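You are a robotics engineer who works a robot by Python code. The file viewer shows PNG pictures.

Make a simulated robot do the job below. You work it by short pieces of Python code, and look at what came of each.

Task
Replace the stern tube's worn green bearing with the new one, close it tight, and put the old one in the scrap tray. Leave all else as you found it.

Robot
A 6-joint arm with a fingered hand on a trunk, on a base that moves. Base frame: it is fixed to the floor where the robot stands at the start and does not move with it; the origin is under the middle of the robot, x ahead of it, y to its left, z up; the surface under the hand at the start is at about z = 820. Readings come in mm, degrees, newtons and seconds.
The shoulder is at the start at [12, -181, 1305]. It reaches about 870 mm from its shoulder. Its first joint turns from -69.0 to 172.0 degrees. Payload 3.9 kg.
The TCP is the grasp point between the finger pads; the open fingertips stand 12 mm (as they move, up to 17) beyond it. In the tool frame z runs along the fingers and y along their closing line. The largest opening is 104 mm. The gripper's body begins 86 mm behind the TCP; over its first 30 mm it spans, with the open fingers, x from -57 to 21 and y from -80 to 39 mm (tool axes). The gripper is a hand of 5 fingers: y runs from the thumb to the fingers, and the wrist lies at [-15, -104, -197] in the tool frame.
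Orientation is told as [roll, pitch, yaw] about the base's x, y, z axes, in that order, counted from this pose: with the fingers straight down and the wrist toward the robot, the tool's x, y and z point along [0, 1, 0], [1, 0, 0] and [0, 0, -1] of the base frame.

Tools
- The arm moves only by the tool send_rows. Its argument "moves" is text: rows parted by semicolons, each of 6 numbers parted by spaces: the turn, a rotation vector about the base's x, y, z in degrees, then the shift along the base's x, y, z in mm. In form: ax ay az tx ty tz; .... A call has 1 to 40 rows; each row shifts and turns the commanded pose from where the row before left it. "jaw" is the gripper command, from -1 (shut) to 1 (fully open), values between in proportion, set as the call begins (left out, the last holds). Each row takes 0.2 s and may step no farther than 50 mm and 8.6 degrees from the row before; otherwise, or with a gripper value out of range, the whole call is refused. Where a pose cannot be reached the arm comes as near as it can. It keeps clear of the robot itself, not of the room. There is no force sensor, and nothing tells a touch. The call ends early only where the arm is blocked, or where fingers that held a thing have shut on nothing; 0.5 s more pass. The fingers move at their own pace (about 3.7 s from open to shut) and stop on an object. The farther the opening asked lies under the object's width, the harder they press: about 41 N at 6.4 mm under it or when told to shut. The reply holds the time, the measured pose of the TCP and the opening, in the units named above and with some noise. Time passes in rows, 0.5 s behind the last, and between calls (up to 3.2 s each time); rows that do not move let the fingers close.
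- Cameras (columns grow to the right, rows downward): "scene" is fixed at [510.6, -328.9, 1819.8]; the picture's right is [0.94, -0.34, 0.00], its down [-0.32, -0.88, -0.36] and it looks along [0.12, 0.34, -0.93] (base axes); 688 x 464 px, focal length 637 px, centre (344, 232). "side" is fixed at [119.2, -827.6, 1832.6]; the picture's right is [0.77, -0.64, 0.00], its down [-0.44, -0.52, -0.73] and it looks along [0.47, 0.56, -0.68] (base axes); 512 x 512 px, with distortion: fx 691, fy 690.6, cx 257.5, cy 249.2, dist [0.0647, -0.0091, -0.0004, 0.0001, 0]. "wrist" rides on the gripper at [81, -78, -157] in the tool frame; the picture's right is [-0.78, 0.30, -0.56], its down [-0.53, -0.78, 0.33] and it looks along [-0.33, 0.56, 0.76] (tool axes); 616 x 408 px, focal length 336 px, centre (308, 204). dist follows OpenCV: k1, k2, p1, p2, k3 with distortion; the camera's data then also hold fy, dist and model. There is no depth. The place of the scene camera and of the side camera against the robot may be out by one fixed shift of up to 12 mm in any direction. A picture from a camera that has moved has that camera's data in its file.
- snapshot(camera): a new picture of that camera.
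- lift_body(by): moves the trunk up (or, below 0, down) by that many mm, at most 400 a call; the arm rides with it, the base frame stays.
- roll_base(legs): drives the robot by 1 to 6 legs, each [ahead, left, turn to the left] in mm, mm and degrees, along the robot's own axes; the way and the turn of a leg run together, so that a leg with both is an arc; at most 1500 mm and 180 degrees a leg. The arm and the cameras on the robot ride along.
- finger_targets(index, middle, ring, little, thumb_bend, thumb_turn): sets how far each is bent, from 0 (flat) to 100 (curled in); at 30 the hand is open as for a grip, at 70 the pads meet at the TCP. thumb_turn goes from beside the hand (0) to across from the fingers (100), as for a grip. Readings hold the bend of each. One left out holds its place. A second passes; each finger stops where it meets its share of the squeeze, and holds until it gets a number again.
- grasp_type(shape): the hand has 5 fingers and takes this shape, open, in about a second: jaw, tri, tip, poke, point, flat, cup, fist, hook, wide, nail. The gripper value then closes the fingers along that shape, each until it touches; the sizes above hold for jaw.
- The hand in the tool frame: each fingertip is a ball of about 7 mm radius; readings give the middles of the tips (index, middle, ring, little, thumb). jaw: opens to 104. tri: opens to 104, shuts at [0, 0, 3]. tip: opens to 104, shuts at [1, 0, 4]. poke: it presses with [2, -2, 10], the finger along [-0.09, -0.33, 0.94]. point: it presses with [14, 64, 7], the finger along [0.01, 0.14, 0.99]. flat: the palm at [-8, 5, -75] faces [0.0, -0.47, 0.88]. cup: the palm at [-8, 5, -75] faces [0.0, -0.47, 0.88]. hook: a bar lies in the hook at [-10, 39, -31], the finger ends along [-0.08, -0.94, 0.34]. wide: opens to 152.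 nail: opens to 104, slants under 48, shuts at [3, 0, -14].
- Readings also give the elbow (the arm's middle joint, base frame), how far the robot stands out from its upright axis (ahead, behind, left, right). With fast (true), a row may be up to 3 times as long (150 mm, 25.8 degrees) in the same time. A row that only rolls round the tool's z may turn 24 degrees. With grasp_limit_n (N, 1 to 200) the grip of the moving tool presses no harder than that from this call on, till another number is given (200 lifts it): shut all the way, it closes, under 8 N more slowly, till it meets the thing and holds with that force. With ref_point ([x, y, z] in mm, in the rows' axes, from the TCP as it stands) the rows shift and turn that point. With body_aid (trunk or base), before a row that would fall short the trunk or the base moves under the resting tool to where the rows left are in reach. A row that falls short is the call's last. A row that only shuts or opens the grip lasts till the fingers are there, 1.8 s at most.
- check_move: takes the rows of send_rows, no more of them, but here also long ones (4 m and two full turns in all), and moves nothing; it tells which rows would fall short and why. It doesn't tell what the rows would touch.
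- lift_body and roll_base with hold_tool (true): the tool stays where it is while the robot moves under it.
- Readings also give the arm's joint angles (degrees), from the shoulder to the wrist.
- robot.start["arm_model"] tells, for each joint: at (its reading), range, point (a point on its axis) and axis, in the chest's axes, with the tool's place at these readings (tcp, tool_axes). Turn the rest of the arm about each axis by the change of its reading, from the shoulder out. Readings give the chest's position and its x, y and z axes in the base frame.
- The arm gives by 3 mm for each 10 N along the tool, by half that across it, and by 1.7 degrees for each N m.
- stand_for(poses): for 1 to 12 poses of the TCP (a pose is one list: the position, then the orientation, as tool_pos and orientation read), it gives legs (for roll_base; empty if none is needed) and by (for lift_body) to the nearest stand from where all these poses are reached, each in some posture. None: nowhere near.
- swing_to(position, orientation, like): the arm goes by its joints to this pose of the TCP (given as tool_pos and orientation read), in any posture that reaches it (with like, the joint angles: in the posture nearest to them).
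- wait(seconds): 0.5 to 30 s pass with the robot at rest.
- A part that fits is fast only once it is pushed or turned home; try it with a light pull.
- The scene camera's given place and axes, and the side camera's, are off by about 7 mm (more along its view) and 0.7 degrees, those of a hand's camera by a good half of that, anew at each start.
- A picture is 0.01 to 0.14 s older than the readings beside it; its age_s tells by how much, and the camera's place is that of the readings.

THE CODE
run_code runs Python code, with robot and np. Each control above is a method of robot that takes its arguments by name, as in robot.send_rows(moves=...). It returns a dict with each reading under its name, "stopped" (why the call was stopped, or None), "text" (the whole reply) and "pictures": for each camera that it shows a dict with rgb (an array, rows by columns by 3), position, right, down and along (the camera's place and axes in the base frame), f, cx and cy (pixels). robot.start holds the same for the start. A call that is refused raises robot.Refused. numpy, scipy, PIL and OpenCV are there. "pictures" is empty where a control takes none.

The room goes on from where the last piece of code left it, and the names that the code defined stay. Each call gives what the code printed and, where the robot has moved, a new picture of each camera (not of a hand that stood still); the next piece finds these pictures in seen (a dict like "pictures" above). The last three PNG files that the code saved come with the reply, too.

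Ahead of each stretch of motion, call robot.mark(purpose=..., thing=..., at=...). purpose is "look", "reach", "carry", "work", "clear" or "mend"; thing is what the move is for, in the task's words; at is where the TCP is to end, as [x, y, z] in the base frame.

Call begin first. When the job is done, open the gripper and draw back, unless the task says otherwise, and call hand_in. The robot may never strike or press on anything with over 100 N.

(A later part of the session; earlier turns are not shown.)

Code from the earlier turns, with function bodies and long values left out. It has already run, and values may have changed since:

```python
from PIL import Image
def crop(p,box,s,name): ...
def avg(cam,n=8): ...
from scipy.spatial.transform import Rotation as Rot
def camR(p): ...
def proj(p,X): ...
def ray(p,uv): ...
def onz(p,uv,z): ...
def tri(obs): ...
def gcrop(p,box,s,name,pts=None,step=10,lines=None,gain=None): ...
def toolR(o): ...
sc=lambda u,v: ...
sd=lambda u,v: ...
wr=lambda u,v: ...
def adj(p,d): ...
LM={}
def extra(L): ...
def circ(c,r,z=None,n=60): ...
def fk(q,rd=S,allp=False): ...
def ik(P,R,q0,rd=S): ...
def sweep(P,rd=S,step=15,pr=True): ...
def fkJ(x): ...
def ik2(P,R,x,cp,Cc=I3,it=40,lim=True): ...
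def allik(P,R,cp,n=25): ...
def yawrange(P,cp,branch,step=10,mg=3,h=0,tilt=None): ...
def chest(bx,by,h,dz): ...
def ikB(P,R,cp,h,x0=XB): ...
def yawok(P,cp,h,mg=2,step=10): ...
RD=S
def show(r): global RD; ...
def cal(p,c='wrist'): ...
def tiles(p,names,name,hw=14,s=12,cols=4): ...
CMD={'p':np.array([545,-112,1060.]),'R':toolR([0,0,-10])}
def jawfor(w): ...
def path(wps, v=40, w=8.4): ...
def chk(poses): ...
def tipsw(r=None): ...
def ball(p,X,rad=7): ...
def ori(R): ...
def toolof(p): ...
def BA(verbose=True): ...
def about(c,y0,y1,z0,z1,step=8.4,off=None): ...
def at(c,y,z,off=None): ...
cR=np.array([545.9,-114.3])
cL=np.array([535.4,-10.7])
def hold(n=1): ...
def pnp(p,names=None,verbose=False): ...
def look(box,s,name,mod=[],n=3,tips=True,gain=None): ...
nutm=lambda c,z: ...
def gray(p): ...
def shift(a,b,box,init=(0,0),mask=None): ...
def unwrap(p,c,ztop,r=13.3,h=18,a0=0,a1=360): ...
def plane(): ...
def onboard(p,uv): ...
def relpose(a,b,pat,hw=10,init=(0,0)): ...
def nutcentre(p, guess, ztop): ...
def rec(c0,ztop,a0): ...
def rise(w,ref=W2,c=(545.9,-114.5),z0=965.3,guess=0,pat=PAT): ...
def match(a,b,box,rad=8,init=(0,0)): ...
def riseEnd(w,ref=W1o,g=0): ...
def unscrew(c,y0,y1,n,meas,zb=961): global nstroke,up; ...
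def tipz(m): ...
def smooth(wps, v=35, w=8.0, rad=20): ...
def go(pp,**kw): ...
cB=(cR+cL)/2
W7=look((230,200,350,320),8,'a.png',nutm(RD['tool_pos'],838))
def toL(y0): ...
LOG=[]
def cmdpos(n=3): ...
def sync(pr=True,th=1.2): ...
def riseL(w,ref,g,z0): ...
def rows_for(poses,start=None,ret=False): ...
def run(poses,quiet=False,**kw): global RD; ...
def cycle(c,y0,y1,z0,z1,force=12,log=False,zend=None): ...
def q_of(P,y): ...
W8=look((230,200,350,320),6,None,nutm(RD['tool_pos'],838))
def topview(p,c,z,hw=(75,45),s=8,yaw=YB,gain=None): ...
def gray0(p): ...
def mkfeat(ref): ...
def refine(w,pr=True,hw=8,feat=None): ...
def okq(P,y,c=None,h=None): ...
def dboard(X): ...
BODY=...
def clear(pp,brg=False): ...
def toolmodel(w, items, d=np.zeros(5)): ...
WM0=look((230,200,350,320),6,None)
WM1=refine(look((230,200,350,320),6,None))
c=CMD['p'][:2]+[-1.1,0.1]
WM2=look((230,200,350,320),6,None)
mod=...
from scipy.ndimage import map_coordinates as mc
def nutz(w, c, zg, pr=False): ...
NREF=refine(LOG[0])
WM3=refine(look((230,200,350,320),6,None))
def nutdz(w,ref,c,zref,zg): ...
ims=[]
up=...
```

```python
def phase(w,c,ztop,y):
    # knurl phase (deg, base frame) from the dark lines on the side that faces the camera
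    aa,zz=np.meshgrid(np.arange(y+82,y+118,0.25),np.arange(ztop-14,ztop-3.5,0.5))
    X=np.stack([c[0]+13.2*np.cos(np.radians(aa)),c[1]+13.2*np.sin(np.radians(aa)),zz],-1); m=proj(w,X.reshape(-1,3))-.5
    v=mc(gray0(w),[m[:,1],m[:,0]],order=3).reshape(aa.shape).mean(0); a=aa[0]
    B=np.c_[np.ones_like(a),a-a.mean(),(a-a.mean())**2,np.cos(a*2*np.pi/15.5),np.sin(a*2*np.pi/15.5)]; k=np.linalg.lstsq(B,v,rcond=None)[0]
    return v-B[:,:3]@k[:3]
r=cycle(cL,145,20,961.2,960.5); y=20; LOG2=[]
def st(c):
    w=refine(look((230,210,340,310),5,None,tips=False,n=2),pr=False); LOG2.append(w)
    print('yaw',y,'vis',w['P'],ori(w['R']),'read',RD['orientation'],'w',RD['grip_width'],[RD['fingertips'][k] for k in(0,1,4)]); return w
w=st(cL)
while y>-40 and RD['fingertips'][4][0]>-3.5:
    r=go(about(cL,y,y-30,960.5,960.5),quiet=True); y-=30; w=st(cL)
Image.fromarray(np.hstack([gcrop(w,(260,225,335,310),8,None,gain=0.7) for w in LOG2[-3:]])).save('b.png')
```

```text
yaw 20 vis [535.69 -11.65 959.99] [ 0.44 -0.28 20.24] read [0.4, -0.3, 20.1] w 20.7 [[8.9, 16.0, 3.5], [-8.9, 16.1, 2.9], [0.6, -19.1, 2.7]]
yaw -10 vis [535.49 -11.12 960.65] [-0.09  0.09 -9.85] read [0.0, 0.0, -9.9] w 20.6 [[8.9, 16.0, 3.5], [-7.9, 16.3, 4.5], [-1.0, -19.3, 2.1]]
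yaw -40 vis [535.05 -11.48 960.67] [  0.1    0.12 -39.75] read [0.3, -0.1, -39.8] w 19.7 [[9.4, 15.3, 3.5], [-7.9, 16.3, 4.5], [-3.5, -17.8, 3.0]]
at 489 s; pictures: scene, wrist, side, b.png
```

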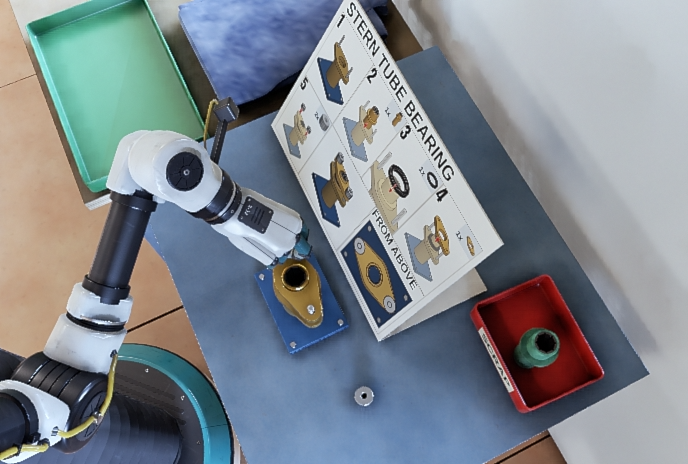

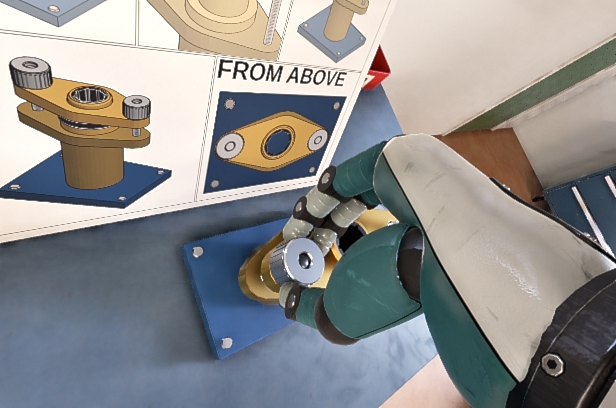

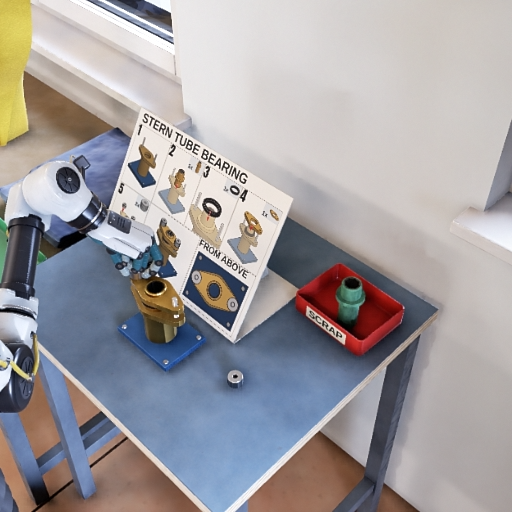

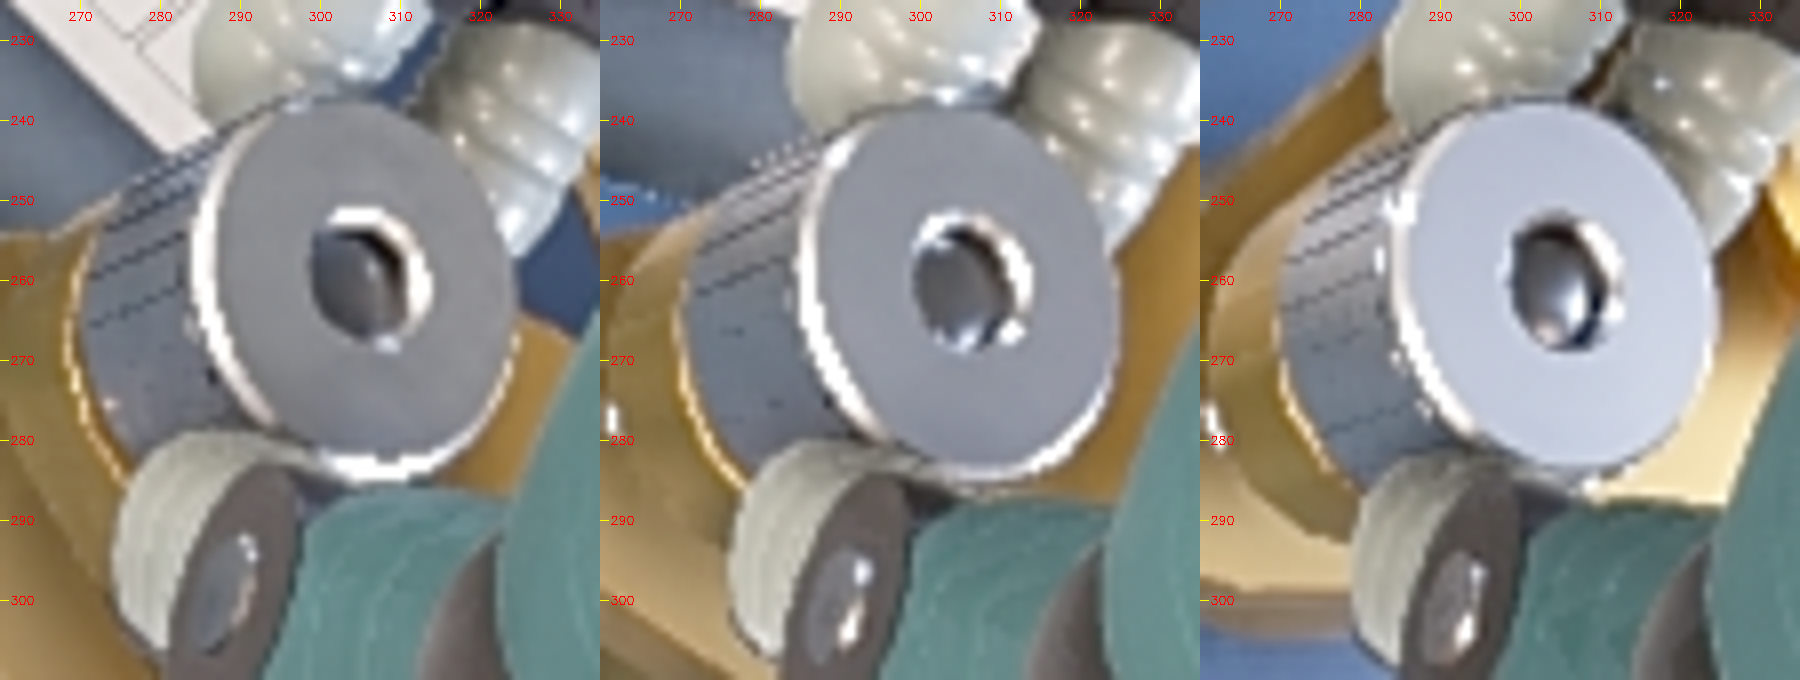

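```python
for h in (40,42,44):
    c_=chest(12.5,-108.8,h,45); print(h)
    print('  R',[(y_,okq([*cR,966],y_,c_,h)) for y_ in (-45,-20,0,40,60,80,145)])
    print('  L',[(y_,okq([*cL,962],y_,c_,h)) for y_ in (-10,0,20,40,130,140)])
    print('  way',[okq(P,y_,c_,h) for P,y_ in [((543,-85,992),-48),((550,-85,992),20),((560,-90,992),60),((570,-110,992),90),((580,-150,988),120),((585,-200,975),140),((581,-235,834),140),((546,-114,985),140)]])
```

```text
40
  R [(-45, '11/3/103/-106'), (-20, '4/7/112/-96'), (0, '-1/15/118/-89'), (40, '-11/40/122/-69'), (60, '-12/51/120/-60'), (80, '-7/54/114/-62'), (145, '21/36/88/-115!')]
  L [(-10, '11/-8/102/-87'), (0, '10/-6/106/-85'), (20, '7/0/111/-84'), (40, '6/8/114/-83'), (130, '26/22/89/-110'), (140, '29/20/84/-116!')]
  way ['16/-1/100/-110', '1/19/121/-88', '-2/45/119/-70', '3/53/107/-73', '14/50/91/-95', '19/49/80/-111', '22/38/53/-102', '20/39/92/-112']
42
  R [(-45, '9/5/104/-108'), (-20, '2/10/114/-97'), (0, '-3/19/120/-89'), (40, '-16/47/123/-64'), (60, '-18/59/121/-51'), (80, '-13/63/115/-53'), (145, '18/40/90/-112')]
  L [(-10, '10/-6/104/-89'), (0, '8/-3/107/-87'), (20, '5/2/113/-84'), (40, '4/12/116/-82'), (130, '23/25/91/-108'), (140, '27/23/86/-114!')]
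  way ['15/1/102/-112', '-1/24/123/-87', '-8/52/120/-63', '-2/60/108/-65', '10/56/93/-90', '15/53/82/-107', '18/41/56/-101', '17/44/94/-108']
44
  R [(-45, '7/8/106/-110'), (-20, '0/14/115/-99'), (0, '-6/23/121/-89'), (40, '-23/55/124/-57'), (60, '-29/72/121/-38'), (80, '-23/74/116/-39'), (145, '15/44/92/-108')]
  L [(-10, '9/-3/106/-90'), (0, '7/-1/109/-88'), (20, '4/6/114/-85'), (40, '1/15/117/-82'), (130, '21/29/93/-105'), (140, '25/27/88/-112')]
  way ['14/3/104/-113', '-5/30/125/-86', '-15/62/121/-53', '-9/69/110/-55', '4/61/94/-85', '10/58/83/-102', '14/44/58/-99', '13/48/95/-104']
at 489 s; pictures: none, as the robot has not moved
```

```python
import inspect
from PIL import Image
for c in ['scene','side','wrist']:
    p=robot.snapshot(camera=c)['pictures'][c]
    Image.fromarray(p['rgb']).resize((p['rgb'].shape[1]*2,p['rgb'].shape[0]*2),Image.LANCZOS).save(f'cur_{c}.png')
```

```text
at 489 s; pictures: cur_scene.png, cur_side.png, cur_wrist.png
```

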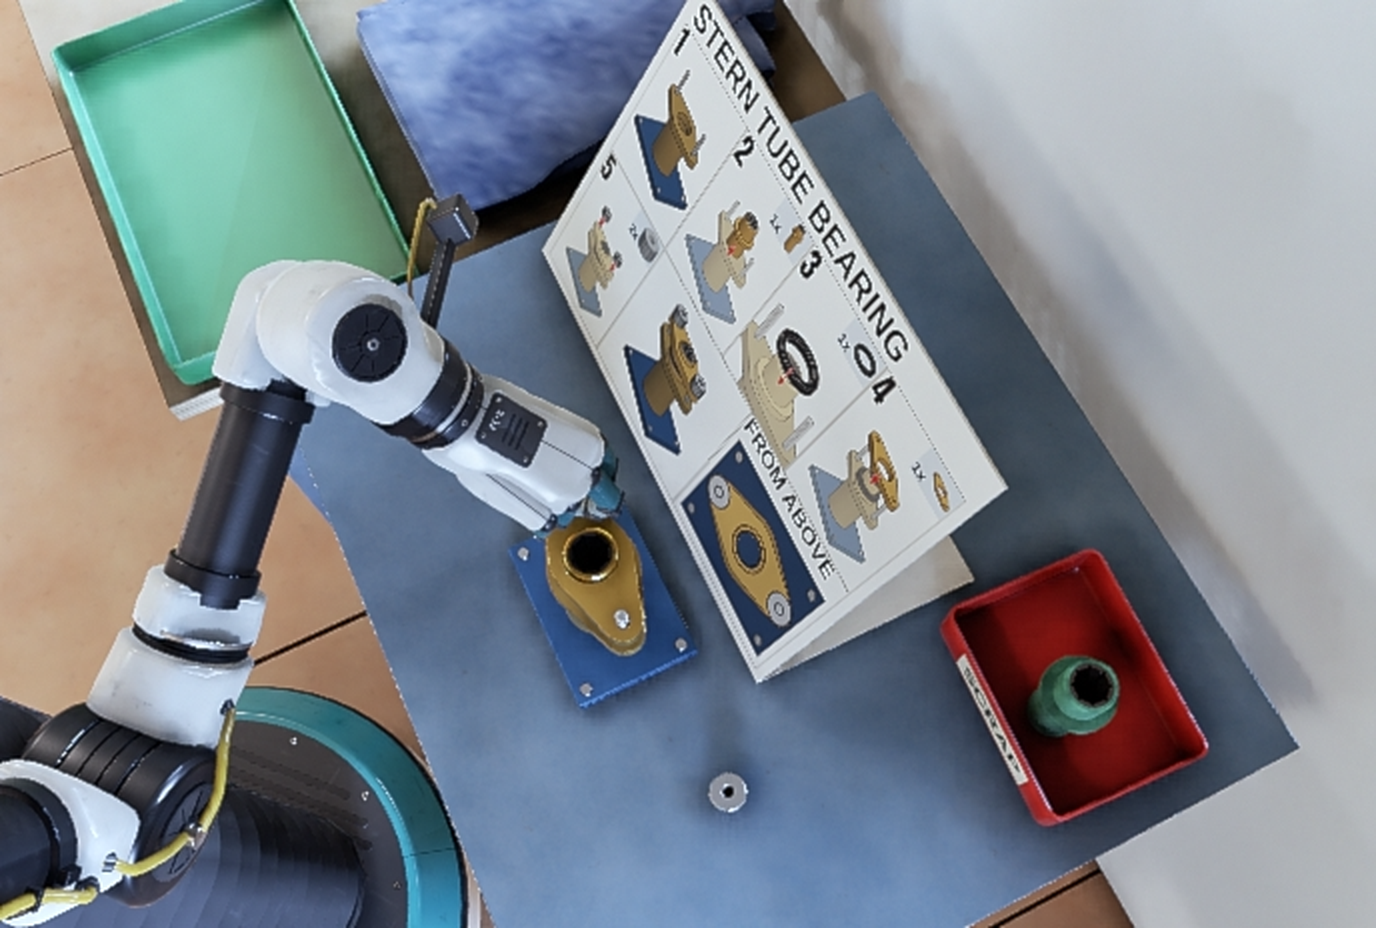

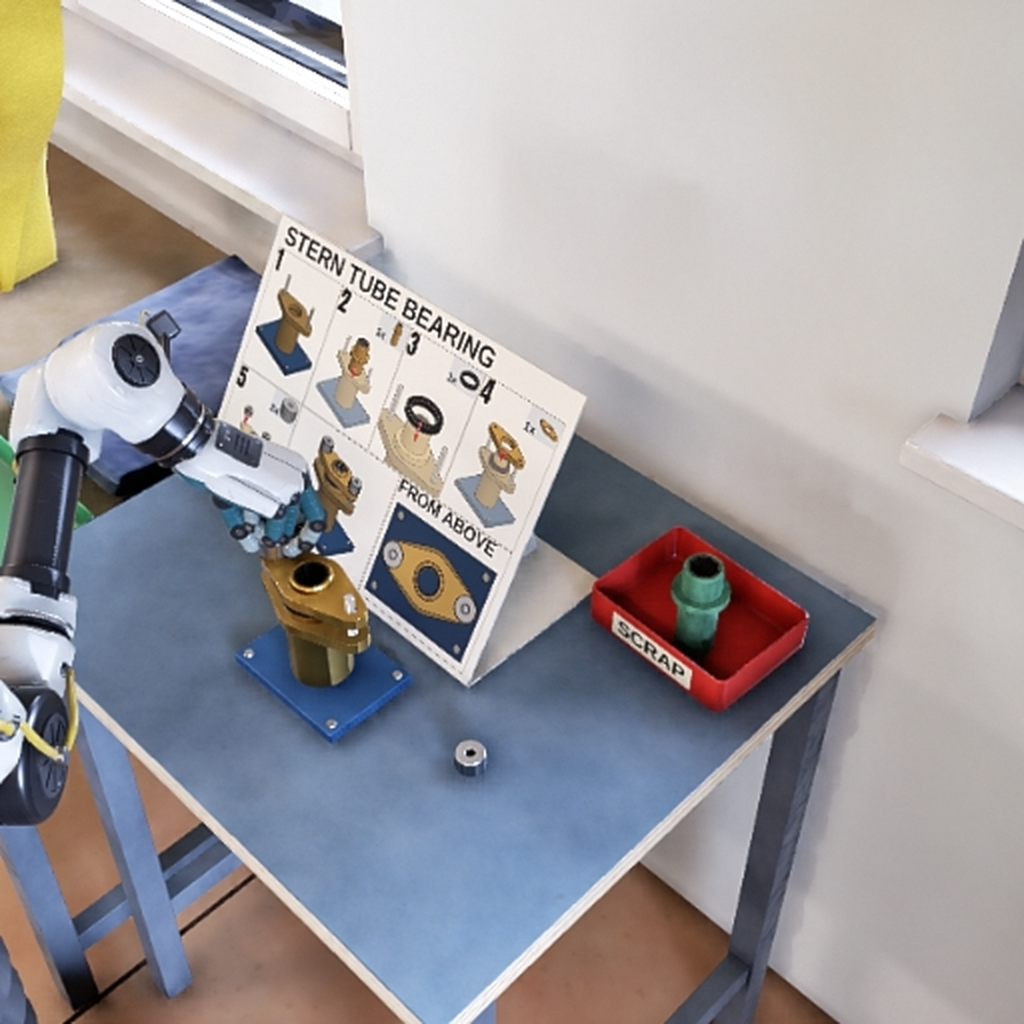

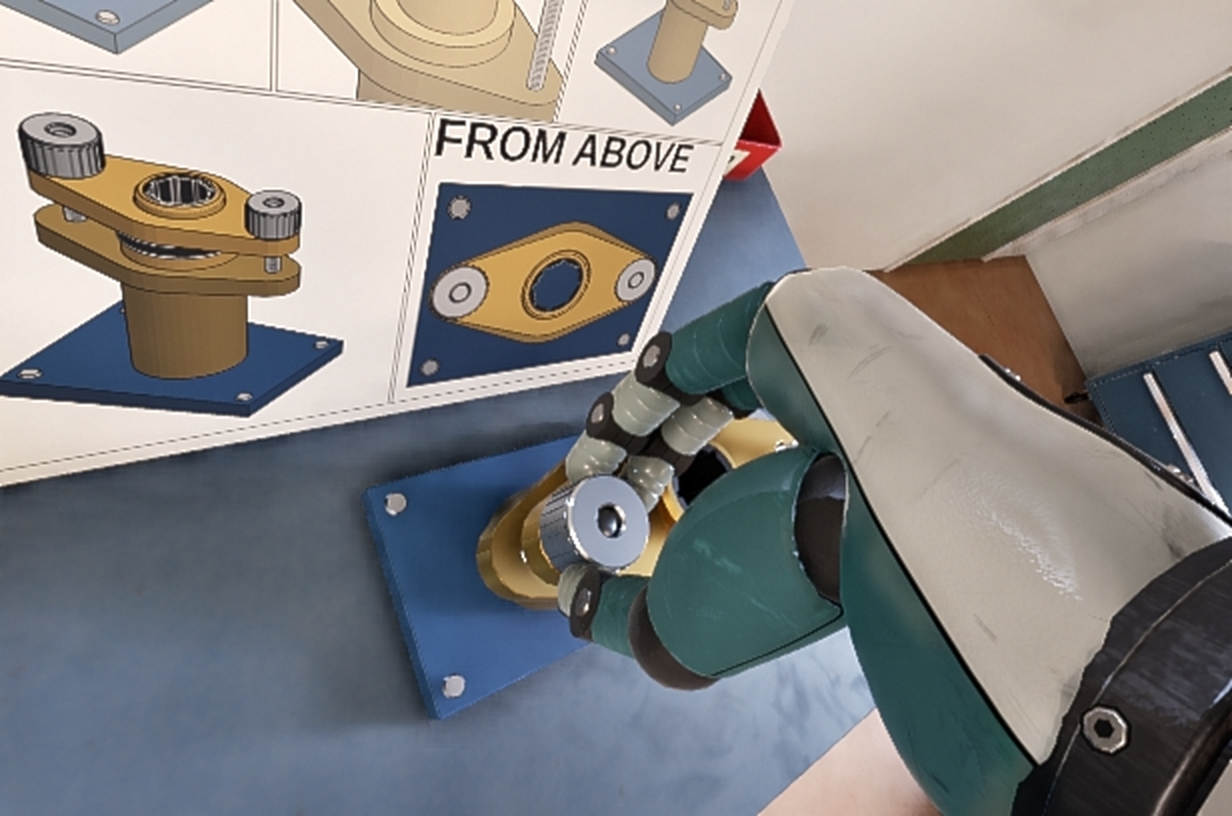

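```python
robot.mark(purpose='clear',thing='left gland nut',at=[535,-11,997])
r=run(hold(1),jaw=jawfor(40)); sync()
WLsnug=look((230,210,340,310),5,'a.png',mod=nutm(cL,965.3))
r=go(path([((535.4,-10.7,997),-40,20)]))
robot.mark(purpose='reach',thing='right gland nut',at=[581,-235,834])
r=robot.roll_base(legs=[[0,0,-7.5]]); show(r); print(r['text'])
```

```text
t 490.1 pos [534.5, -12.0, 960.8] ori [0.3, 0.2, -39.9] w 40.5 stop None q [13.8, 0.4, 0.0, 98.9, -38.7, -107.6, 76.0]
   err [-0.95 -1.25  0.32] [ 0.39 -0.01  0.1 ] tips [[8.3, 27.3, 4.2], [-7.8, 26.8, 4.3], [-0.2, -28.2, 3.0]]
t 491.0 pos [534.2, -11.3, 994.6] ori [0.4, 0.2, -39.9] w 40.5 stop None q [16.7, 0.6, 0.0, 102.1, -39.9, -112.3, 71.9]
   err [-1.25 -0.55 -2.38] [ 0.47 -0.07  0.1 ] tips [[8.3, 27.3, 4.2], [-7.8, 26.8, 4.3], [-0.2, -28.2, 3.0]]
t 491.9 pos [543.3, -81.4, 995.1] ori [0.3, 0.3, -47.3] w 40.5 stop None q [16.6, 0.6, 0.0, 102.1, -39.8, -112.3, 71.9]
t: 491.9
tool_pos: [543.3, -81.4, 995.1]
orientation: [0.3, 0.3, -47.3]
grip_width: 40.5
shape: tri
bend: [55.0, 55.0, 95.0, 96.0, 54.0, 100.0]
fingertips: [[8.3, 27.3, 4.2], [-7.8, 26.8, 4.3], [-24.3, -7.2, -54.9], [-36.0, -9.1, -61.8], [-0.2, -28.2, 3.0]]
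joint angles: [16.6, 0.6, 0.0, 102.1, -39.8, -112.3, 71.9]
elbow: [236.6, -155.8, 1040.0]
trunk travel left (down, up): [-452.0, 5.0]
robot x, y, heading: [12.7, -106.9, 42.3]
stands out: [460.0, 300.0, 286.0, 402.0]
chest position: [-9.2, -132.2, 1348.5]
chest axes: [[0.7387, 0.6741, -0.0001], [-0.6741, 0.7387, 0.0025], [0.0018, -0.0018, 1.0]]
at 492 s; pictures: scene, wrist, side, a.png
```

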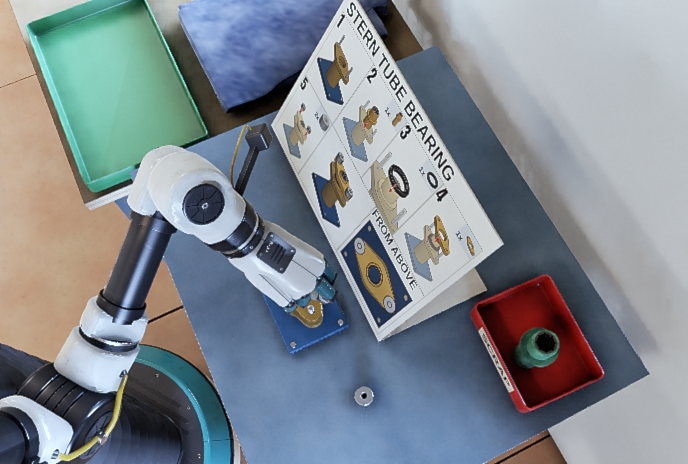

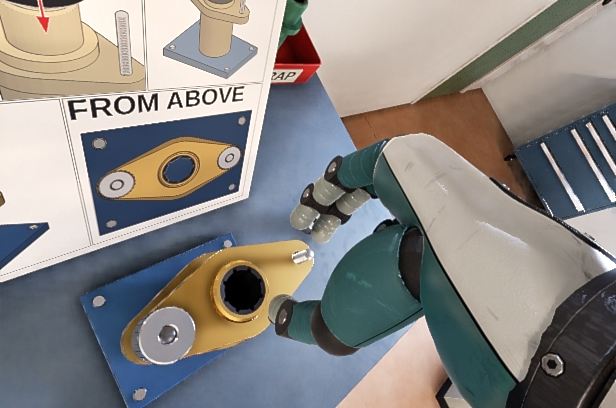

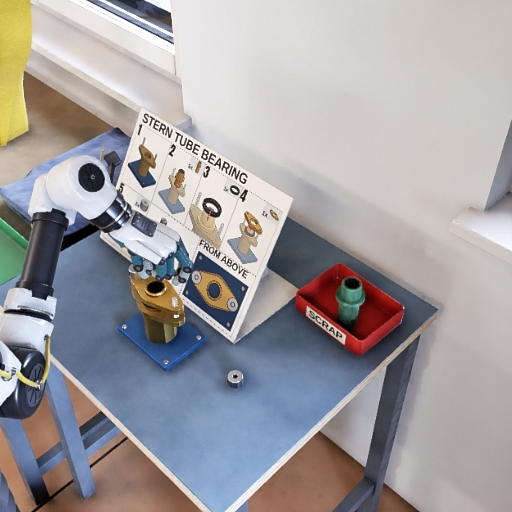

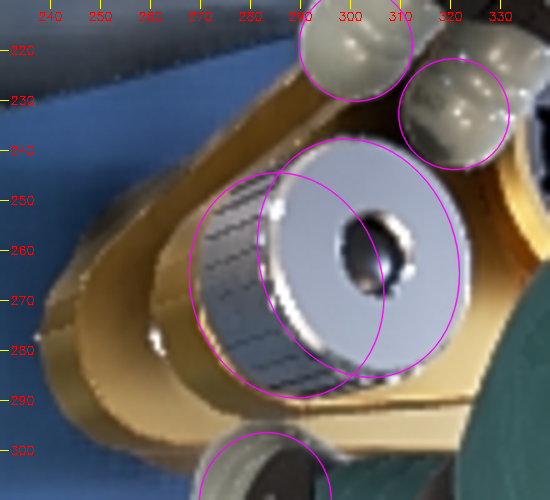

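```python
cp=np.array(RD['chest position']); H=np.degrees(np.arctan2(RD['chest axes'][0][1],RD['chest axes'][0][0])); print(cp,H)
n=10
E=[]
for d in (np.arange(n)+.5)/n-.5:
    T=np.array(robot.check_move(moves=f'0 0 0 {d} {d} {d}')['fingertips at the last pose, as now bent (base frame)']); E.append(T-d)
T=np.mean(E,0); F=np.array(RD['fingertips'])
Rk,rs=Rot.align_vectors(T-T.mean(0),F-F.mean(0)); print(ori(Rk.as_matrix()),rs,T.mean(0)-Rk.apply(F.mean(0)))
rs=[robot.snapshot(camera='wrist') for _ in range(6)]
print(np.mean([q['tool_pos'] for q in rs],0),np.mean([q['orientation'] for q in rs],0))
w=refine(look((60,180,360,408),3,'a.png',mod=nutm(cL,965.3)+[circ(cR,4,963),circ(cB,20,953)]))
print(robot.check_move(moves='0 0 0 0 0 0')['text'])
```

```text
[  -9.2 -132.2 1348.5] 42.3819853655425
[  0.61   0.32 -46.96] 1.1895900454265242 [544.   -81.19 996.32]
Traceback (most recent call last):
  File "code95", line 9, in <module>
    print(np.mean([q['tool_pos'] for q in rs],0),np.mean([q['orientation'] for q in rs],0))
                   ~^^^^^^^^^^^^
KeyError: 'tool_pos'
at 492 s; pictures: scene, wrist, side
```

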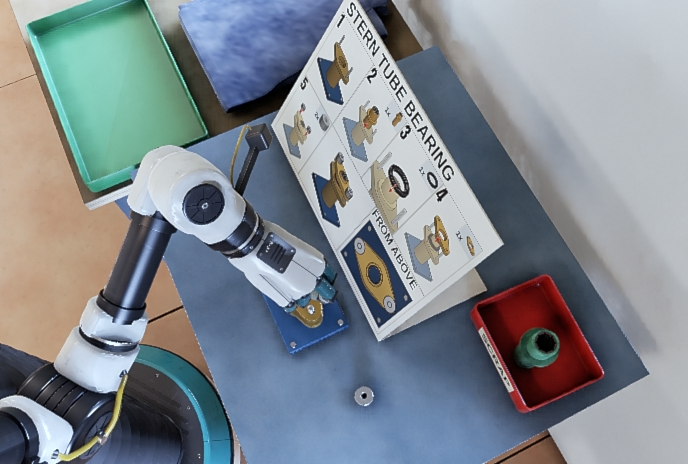

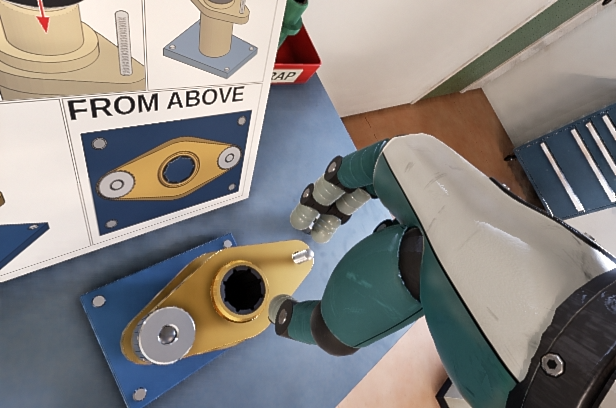

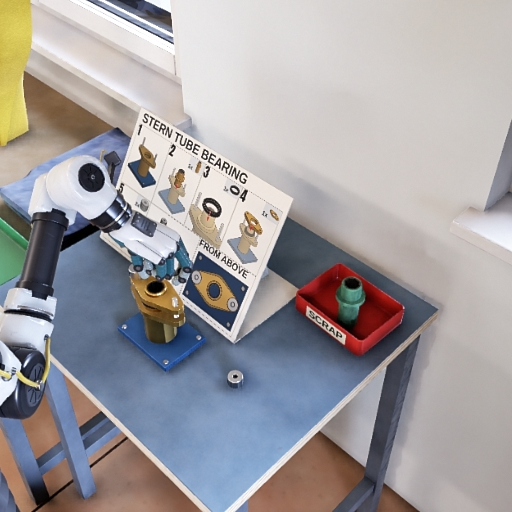

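```python
CMD['R']=toolR([0,0,-47.4]); CMD['p']=cmdpos(10); print(CMD['p'])
w=refine(look((60,180,360,408),3,'a.png',mod=nutm(cL,965.3)+[circ(cR,4,963),circ(cB,20,953)]))
print(robot.check_move(moves='0 0 0 0 0 0')['text'])
pn=np.array([581.,-235.3])
pp=smooth([((550,-85,995),20),((560,-92,995),60),((570,-112,995),90),((580,-150,990),120),((585,-200,975),140),((pn[0],pn[1],910),140),((pn[0],pn[1],868),140,20)],v=30,w=8.2)
print(len(pp)); print(robot.check_move(moves=rows_for(pp))['text']); print(clear(pp)); print(BODY)
print([okq(P,ori(R)[2]) for P,R in pp[::3]])
```

```text
[543.99 -81.48 996.18]
refine n 116 rms 0.16 tool [543.19 -81.75 996.59] [  0.16   0.19 -47.32] | read [542.75 -80.03 996.68] [  0.2    0.29 -47.31]
every row is in reach
fingertips at the last pose, as now bent (base frame): [[569.0, -95.0, 992.0], [556.0, -106.0, 992.0], [521.0, -93.0, 1051.0], [512.0, -100.0, 1058.0], [525.0, -61.0, 993.0]]
28
every row is in reach
fingertips at the last pose, as now bent (base frame): [[554.0, -225.0, 864.0], [565.0, -212.0, 864.0], [602.0, -220.0, 923.0], [610.0, -212.0, 930.0], [602.0, -253.0, 865.0]]
{'cam': 205, 'brk': 193, 'wrist': 104, 'wrist2': 129, 'neck': 99, 'palm': 74, 'fing': 96, 'thumb': 98, 'forearm': 102, 'J2max': 61}
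{'cam': ([81, -78, -157], 28), 'brk': ([45, -85, -175], 15), 'wrist': ([-15, -104, -197], 58), 'wrist2': ([-15, -140, -245], 55), 'neck': ([-15, -70, -150], 42), 'palm': ([-17, -10, -100], 48), 'fing': ([0, 35, -40], 25), 'thumb': ([0, -45, -50], 22)}
['14/1/104/-108', '8/6/113/-100', '2/17/120/-92', '-3/34/123/-80', '-7/51/120/-64', '-5/60/113/-60', '3/59/100/-76', '13/54/87/-97', '13/51/75/-104', '16/45/63/-102']
at 492 s; pictures: scene, wrist, side, a.png
```

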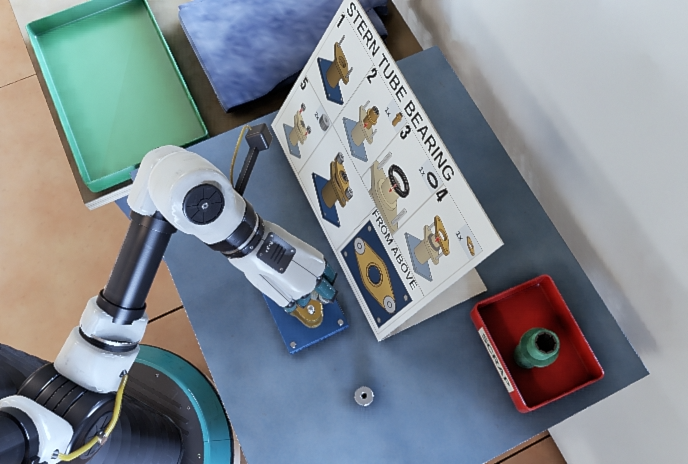

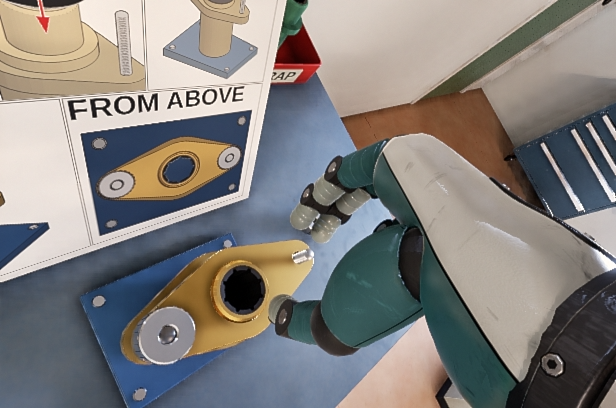

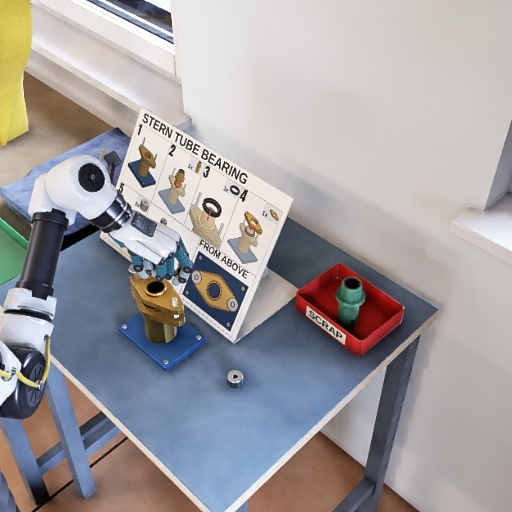

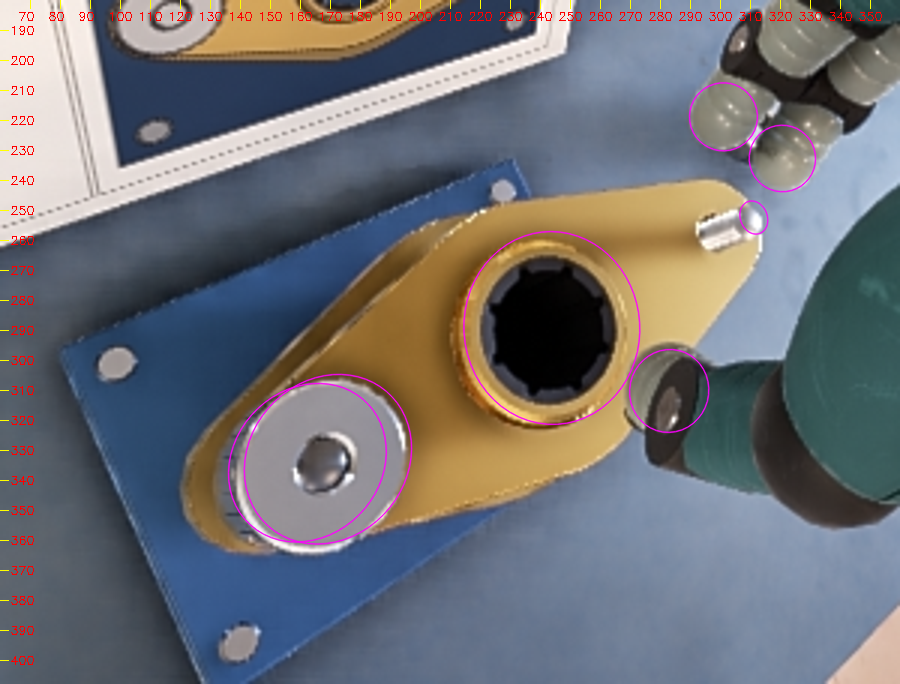

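```python
robot.mark(purpose='reach',thing='right gland nut',at=[581,-235,834])
r=go(pp)
w=look((220,200,350,320),5,None,mod=nutm((581.5,-235.5),838.7))
a=gcrop(W7,(220,200,350,320),5,None); b=gcrop(W8,(220,200,350,320),5,None,lines=[proj(W8,m) for m in nutm((581.5,-235.5),838.7)])
Image.fromarray(np.hstack([w['im'],a,b])).save('a.png')
print(w['P'],ori(w['R']))
for q in (W7,W8): print(q.get('P'),ori(q['R']) if 'R' in q else None)
```

```text
t 498.0 pos [580.8, -235.2, 867.4] ori [0.2, 0.0, 140.0] w 40.5 stop None q [14.1, 46.2, 0.0, 67.2, 78.6, -102.4, -110.5]
   err [-0.19  0.08 -0.58] [-0.15  0.13 -0.  ] tips [[8.3, 27.3, 4.2], [-7.8, 26.8, 4.3], [-0.2, -28.2, 3.0]]
[ 581.45 -232.73  866.52] [  0.01   0.03 140.03]
[ 582.32 -234.02  832.52] [ -0.35   0.18 139.67]
[538.4  136.63 834.24] [  0.17   0.35 119.71]
at 498 s; pictures: scene, wrist, side, a.png
```

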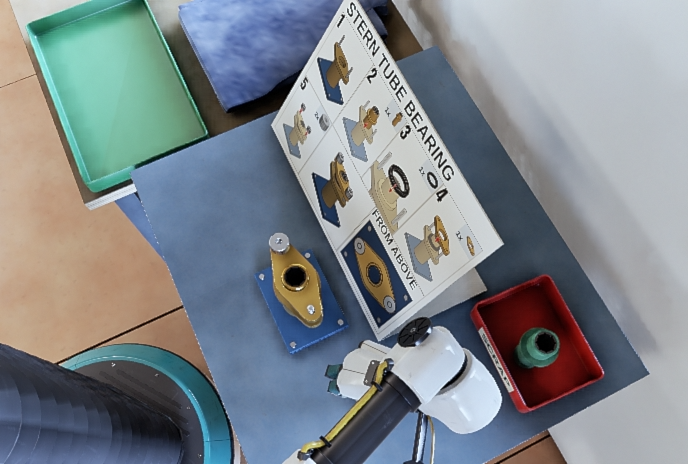

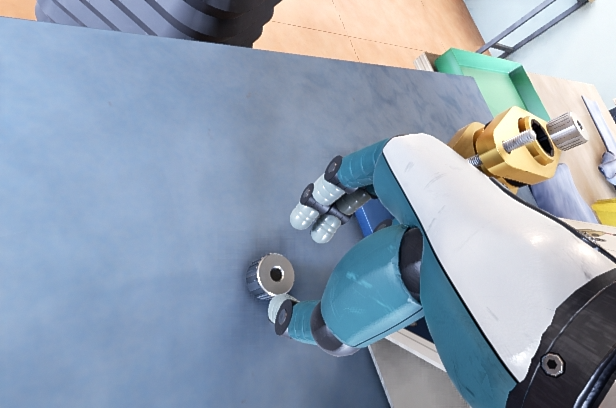

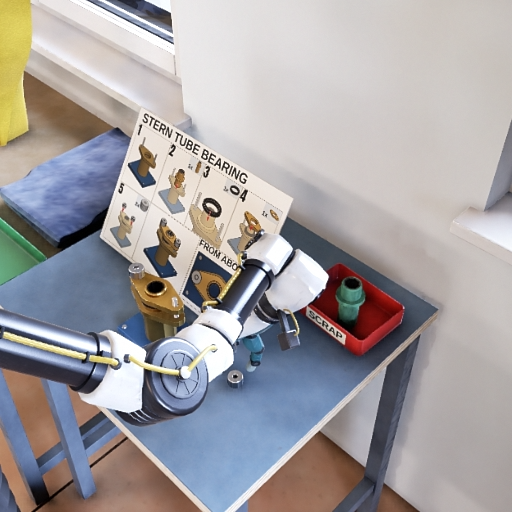

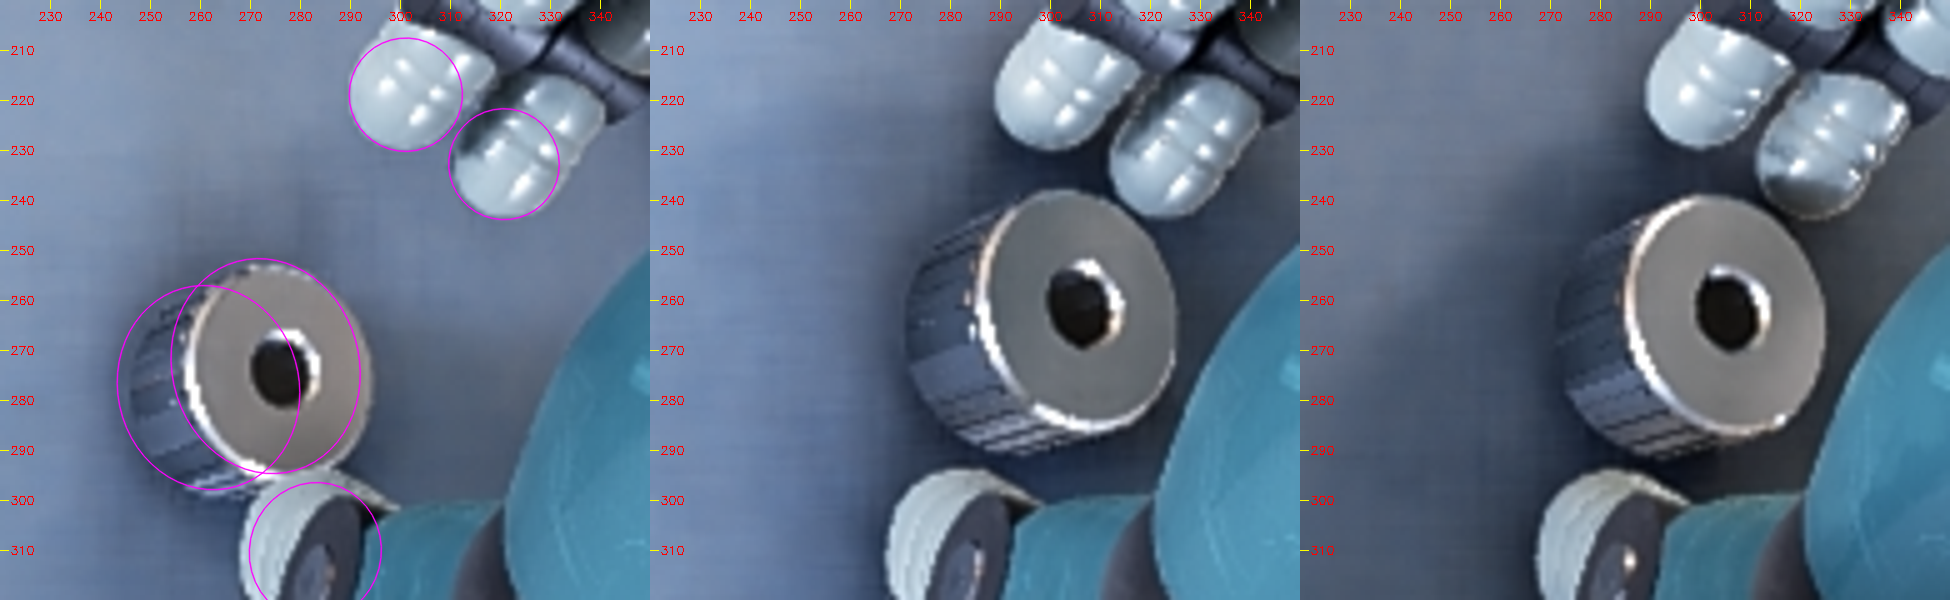

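```python
X=onz(w,(277,273.5),838.7); print(X,(X-w['P'])@w['R'])
for q,uv in ((W7,(307,260.5)),(W8,(306.3,261.7))):
    Y=onz(q,uv,838.7); print(Y,(Y-q['P'])@q['R'])
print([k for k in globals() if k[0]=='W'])
for k in [k for k in globals() if k[0]=='W']:
    q=globals()[k]
    if isinstance(q,dict) and 'P' in q: print(k,q['P'],ori(q['R']))
```

```text
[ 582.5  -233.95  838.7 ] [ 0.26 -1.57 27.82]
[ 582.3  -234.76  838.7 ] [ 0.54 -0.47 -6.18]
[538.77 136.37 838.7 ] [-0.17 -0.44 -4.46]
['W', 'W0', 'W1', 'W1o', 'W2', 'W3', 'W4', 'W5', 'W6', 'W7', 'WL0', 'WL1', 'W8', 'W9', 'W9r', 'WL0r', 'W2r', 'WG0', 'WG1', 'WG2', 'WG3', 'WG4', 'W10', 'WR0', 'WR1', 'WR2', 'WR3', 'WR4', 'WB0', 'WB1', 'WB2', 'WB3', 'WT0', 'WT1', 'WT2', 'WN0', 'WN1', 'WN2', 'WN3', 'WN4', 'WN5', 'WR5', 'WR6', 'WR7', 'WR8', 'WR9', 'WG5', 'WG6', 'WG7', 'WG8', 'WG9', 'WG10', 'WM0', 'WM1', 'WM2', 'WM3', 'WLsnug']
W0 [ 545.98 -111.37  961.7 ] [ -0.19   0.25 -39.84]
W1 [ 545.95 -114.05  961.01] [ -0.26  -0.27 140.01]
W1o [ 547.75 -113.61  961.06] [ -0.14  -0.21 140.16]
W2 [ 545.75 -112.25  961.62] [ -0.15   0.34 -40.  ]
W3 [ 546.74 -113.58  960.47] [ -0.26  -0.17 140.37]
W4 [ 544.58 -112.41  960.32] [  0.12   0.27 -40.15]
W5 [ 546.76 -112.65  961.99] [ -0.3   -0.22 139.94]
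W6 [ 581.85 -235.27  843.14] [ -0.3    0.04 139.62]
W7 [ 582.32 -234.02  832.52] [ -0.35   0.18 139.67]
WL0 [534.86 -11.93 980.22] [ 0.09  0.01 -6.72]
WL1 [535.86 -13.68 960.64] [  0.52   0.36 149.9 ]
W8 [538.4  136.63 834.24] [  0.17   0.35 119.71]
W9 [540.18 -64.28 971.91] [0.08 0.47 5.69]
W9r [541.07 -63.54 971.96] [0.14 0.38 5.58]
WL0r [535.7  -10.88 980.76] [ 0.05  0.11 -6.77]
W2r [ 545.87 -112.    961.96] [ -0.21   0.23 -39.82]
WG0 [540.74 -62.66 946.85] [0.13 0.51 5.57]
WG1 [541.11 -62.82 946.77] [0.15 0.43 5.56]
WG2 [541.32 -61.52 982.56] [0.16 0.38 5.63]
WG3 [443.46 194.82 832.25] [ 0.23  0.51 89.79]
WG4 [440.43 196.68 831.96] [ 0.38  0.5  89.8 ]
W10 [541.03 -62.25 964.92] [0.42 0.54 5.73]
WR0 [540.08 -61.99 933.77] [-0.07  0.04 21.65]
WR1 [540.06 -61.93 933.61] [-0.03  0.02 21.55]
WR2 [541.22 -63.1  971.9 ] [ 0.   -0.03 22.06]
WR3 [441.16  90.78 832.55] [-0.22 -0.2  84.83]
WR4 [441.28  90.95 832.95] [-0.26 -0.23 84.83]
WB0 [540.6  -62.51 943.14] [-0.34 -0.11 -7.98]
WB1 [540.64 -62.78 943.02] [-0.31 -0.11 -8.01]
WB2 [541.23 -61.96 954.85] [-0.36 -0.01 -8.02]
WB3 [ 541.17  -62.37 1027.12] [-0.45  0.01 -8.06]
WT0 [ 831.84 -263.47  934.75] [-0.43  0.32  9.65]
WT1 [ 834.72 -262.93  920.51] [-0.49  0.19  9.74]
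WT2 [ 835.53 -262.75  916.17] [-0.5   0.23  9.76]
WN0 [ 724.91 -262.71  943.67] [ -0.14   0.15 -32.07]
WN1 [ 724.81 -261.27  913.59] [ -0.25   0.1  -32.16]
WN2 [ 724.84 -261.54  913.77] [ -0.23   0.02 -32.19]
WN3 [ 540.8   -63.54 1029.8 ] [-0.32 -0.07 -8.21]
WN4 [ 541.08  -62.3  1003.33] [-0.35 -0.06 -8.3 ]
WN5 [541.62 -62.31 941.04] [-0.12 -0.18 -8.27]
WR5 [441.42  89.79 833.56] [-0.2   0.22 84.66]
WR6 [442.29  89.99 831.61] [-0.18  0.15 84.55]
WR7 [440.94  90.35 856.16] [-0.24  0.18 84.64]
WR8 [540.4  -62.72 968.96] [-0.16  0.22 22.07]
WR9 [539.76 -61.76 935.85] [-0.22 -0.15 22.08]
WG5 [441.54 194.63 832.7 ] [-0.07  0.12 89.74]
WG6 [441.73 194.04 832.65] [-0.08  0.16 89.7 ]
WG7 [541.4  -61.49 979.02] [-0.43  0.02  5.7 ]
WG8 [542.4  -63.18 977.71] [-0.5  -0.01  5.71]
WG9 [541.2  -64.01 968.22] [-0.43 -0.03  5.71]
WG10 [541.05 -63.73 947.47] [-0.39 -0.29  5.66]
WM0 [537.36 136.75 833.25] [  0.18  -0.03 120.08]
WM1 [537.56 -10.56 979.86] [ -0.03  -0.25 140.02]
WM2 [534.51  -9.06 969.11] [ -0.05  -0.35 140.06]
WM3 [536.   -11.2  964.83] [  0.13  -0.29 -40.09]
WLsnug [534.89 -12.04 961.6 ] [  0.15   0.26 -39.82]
at 498 s; pictures: none, as the robot has not moved
```

```python
pn=np.array([581.7,-236.1])
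r=go(path([((pn[0],pn[1],846),140,12),((pn[0],pn[1],834.3),140,6)]))
WS0=look((240,200,350,320),5,None)
print(WS0['P'],match(W8,WS0,(290,242,322,285)))
s,cc=match(W8,WS0,(290,242,322,285))
if np.abs(s).max()<3:
    r=run(hold(1),jaw=-1,grasp_limit_n=12)
    WS1=look((240,200,350,320),5,None)
    Image.fromarray(np.hstack([WS0['im'],WS1['im'],gcrop(WM0,(240,200,350,320),5,None)])).save('a.png')
else: Image.fromarray(WS0['im']).save('a.png')
```

```text
t 499.1 pos [582.2, -235.6, 833.8] ori [0.2, 0.0, 140.0] w 40.5 stop None q [18.1, 41.9, 0.0, 57.6, 72.1, -101.2, -117.3]
   err [ 0.51  0.48 -0.48] [-0.15  0.13 -0.  ] tips [[8.3, 27.3, 4.2], [-7.8, 26.8, 4.3], [-0.2, -28.2, 3.0]]
[ 582.94 -232.98  833.7 ] (array([ 0.23, -1.59], dtype=float32), 0.726)
t 500.8 pos [581.1, -236.8, 833.7] ori [0.2, 0.0, 139.9] w 20.8 stop None q [18.1, 42.0, 0.0, 57.5, 72.1, -101.2, -117.4]
   err [-0.59 -0.72 -0.58] [-0.15  0.13 -0.1 ] tips [[7.8, 15.7, 4.5], [-7.5, 16.0, 3.8], [0.7, -18.5, 3.2]]
at 501 s; pictures: scene, wrist, side, a.png
```

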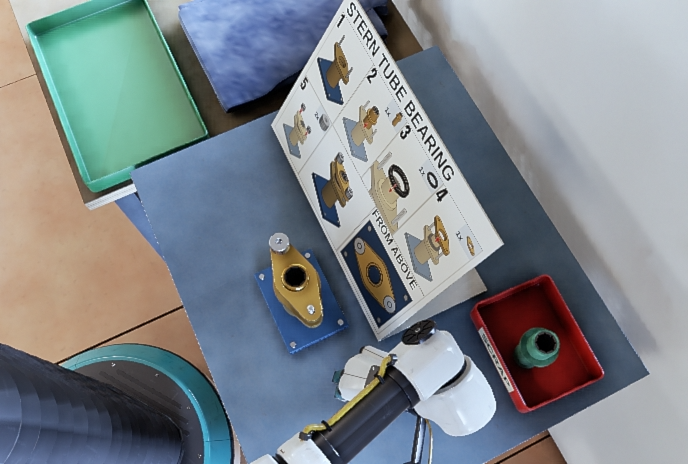

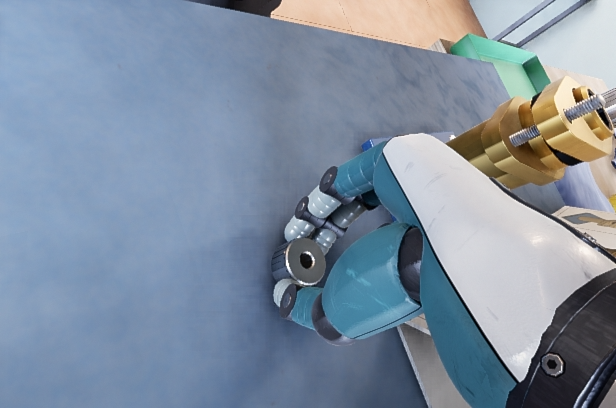

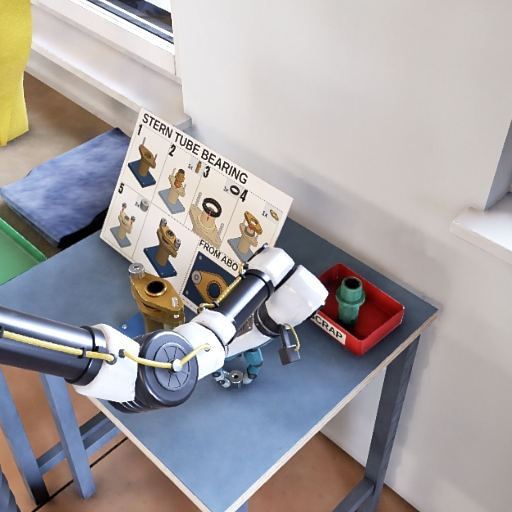

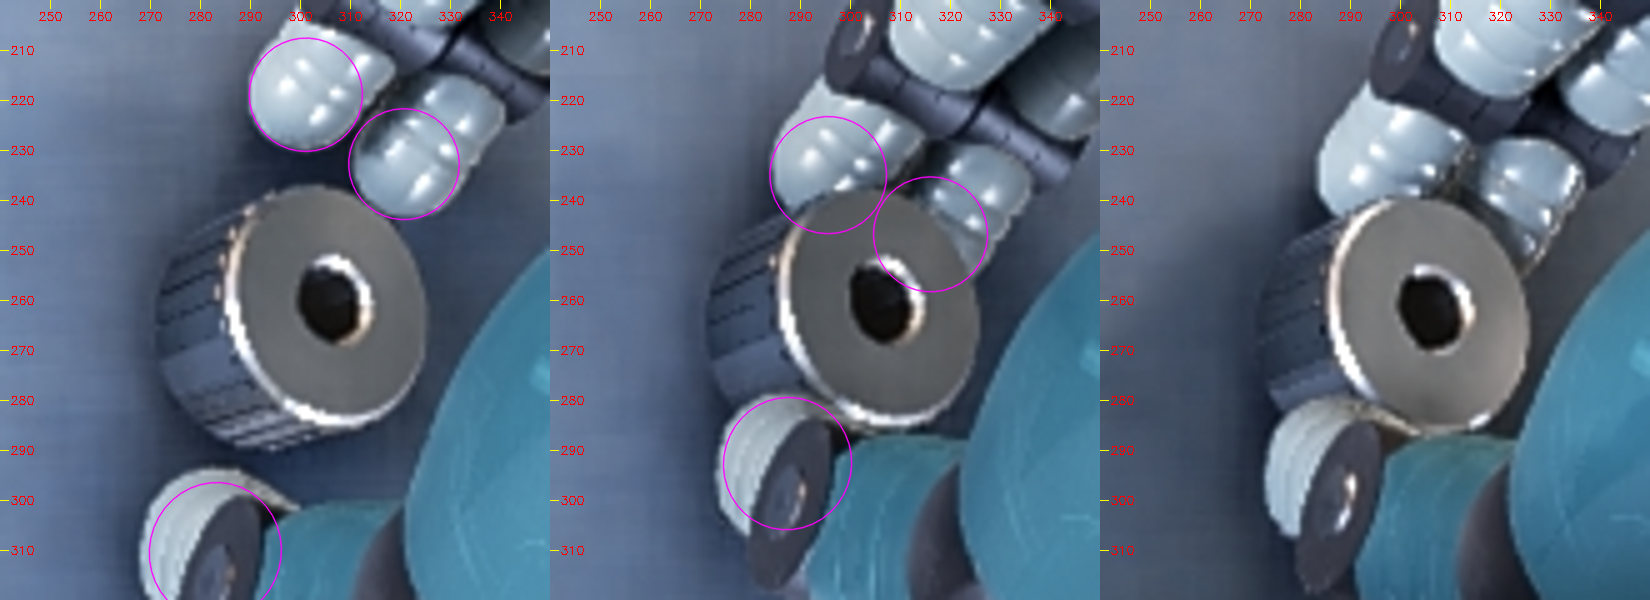

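```python
robot.mark(purpose='carry',thing='right gland nut',at=[546,-114,964])
pp=smooth([((pn[0],pn[1],850),140,10),((pn[0],pn[1]+3,915),140,28),((574,-190,992),140,30),((cR[0],cR[1],1000),140,25),((cR[0],cR[1],980),140,8)],rad=25)
print(len(pp),clear(pp))
r=go(pp)
WS2=look((225,200,345,320),6,None,mod=[circ(cR,4,963),circ(cR,4,947.5)])
Image.fromarray(np.hstack([WS2['im'],gcrop(WM1,(225,200,345,320),6,None,lines=[proj(WM1,m) for m in [circ(cL,4,963),circ(cL,4,947.5)]])])).save('a.png'); print(WS2['P'],ori(WS2['R']))
```

```text
12 {'cam': 199, 'brk': 186, 'wrist': 97, 'wrist2': 123, 'neck': 92, 'palm': 64, 'fing': 84, 'thumb': 91, 'forearm': 95, 'J2max': 54}
t 503.7 pos [544.3, -114.7, 979.1] ori [0.2, 0.0, 139.9] w 19.5 stop None q [17.5, 43.6, 0.0, 94.2, 83.8, -109.1, -80.6]
   err [-1.59 -0.42 -0.88] [-0.15  0.13 -0.1 ] tips [[7.8, 15.7, 4.5], [-9.2, 15.8, 4.3], [-0.5, -18.1, 2.7]]
[ 545.98 -113.35  978.12] [  0.16   0.09 139.95]
at 504 s; pictures: scene, wrist, side, a.png
```

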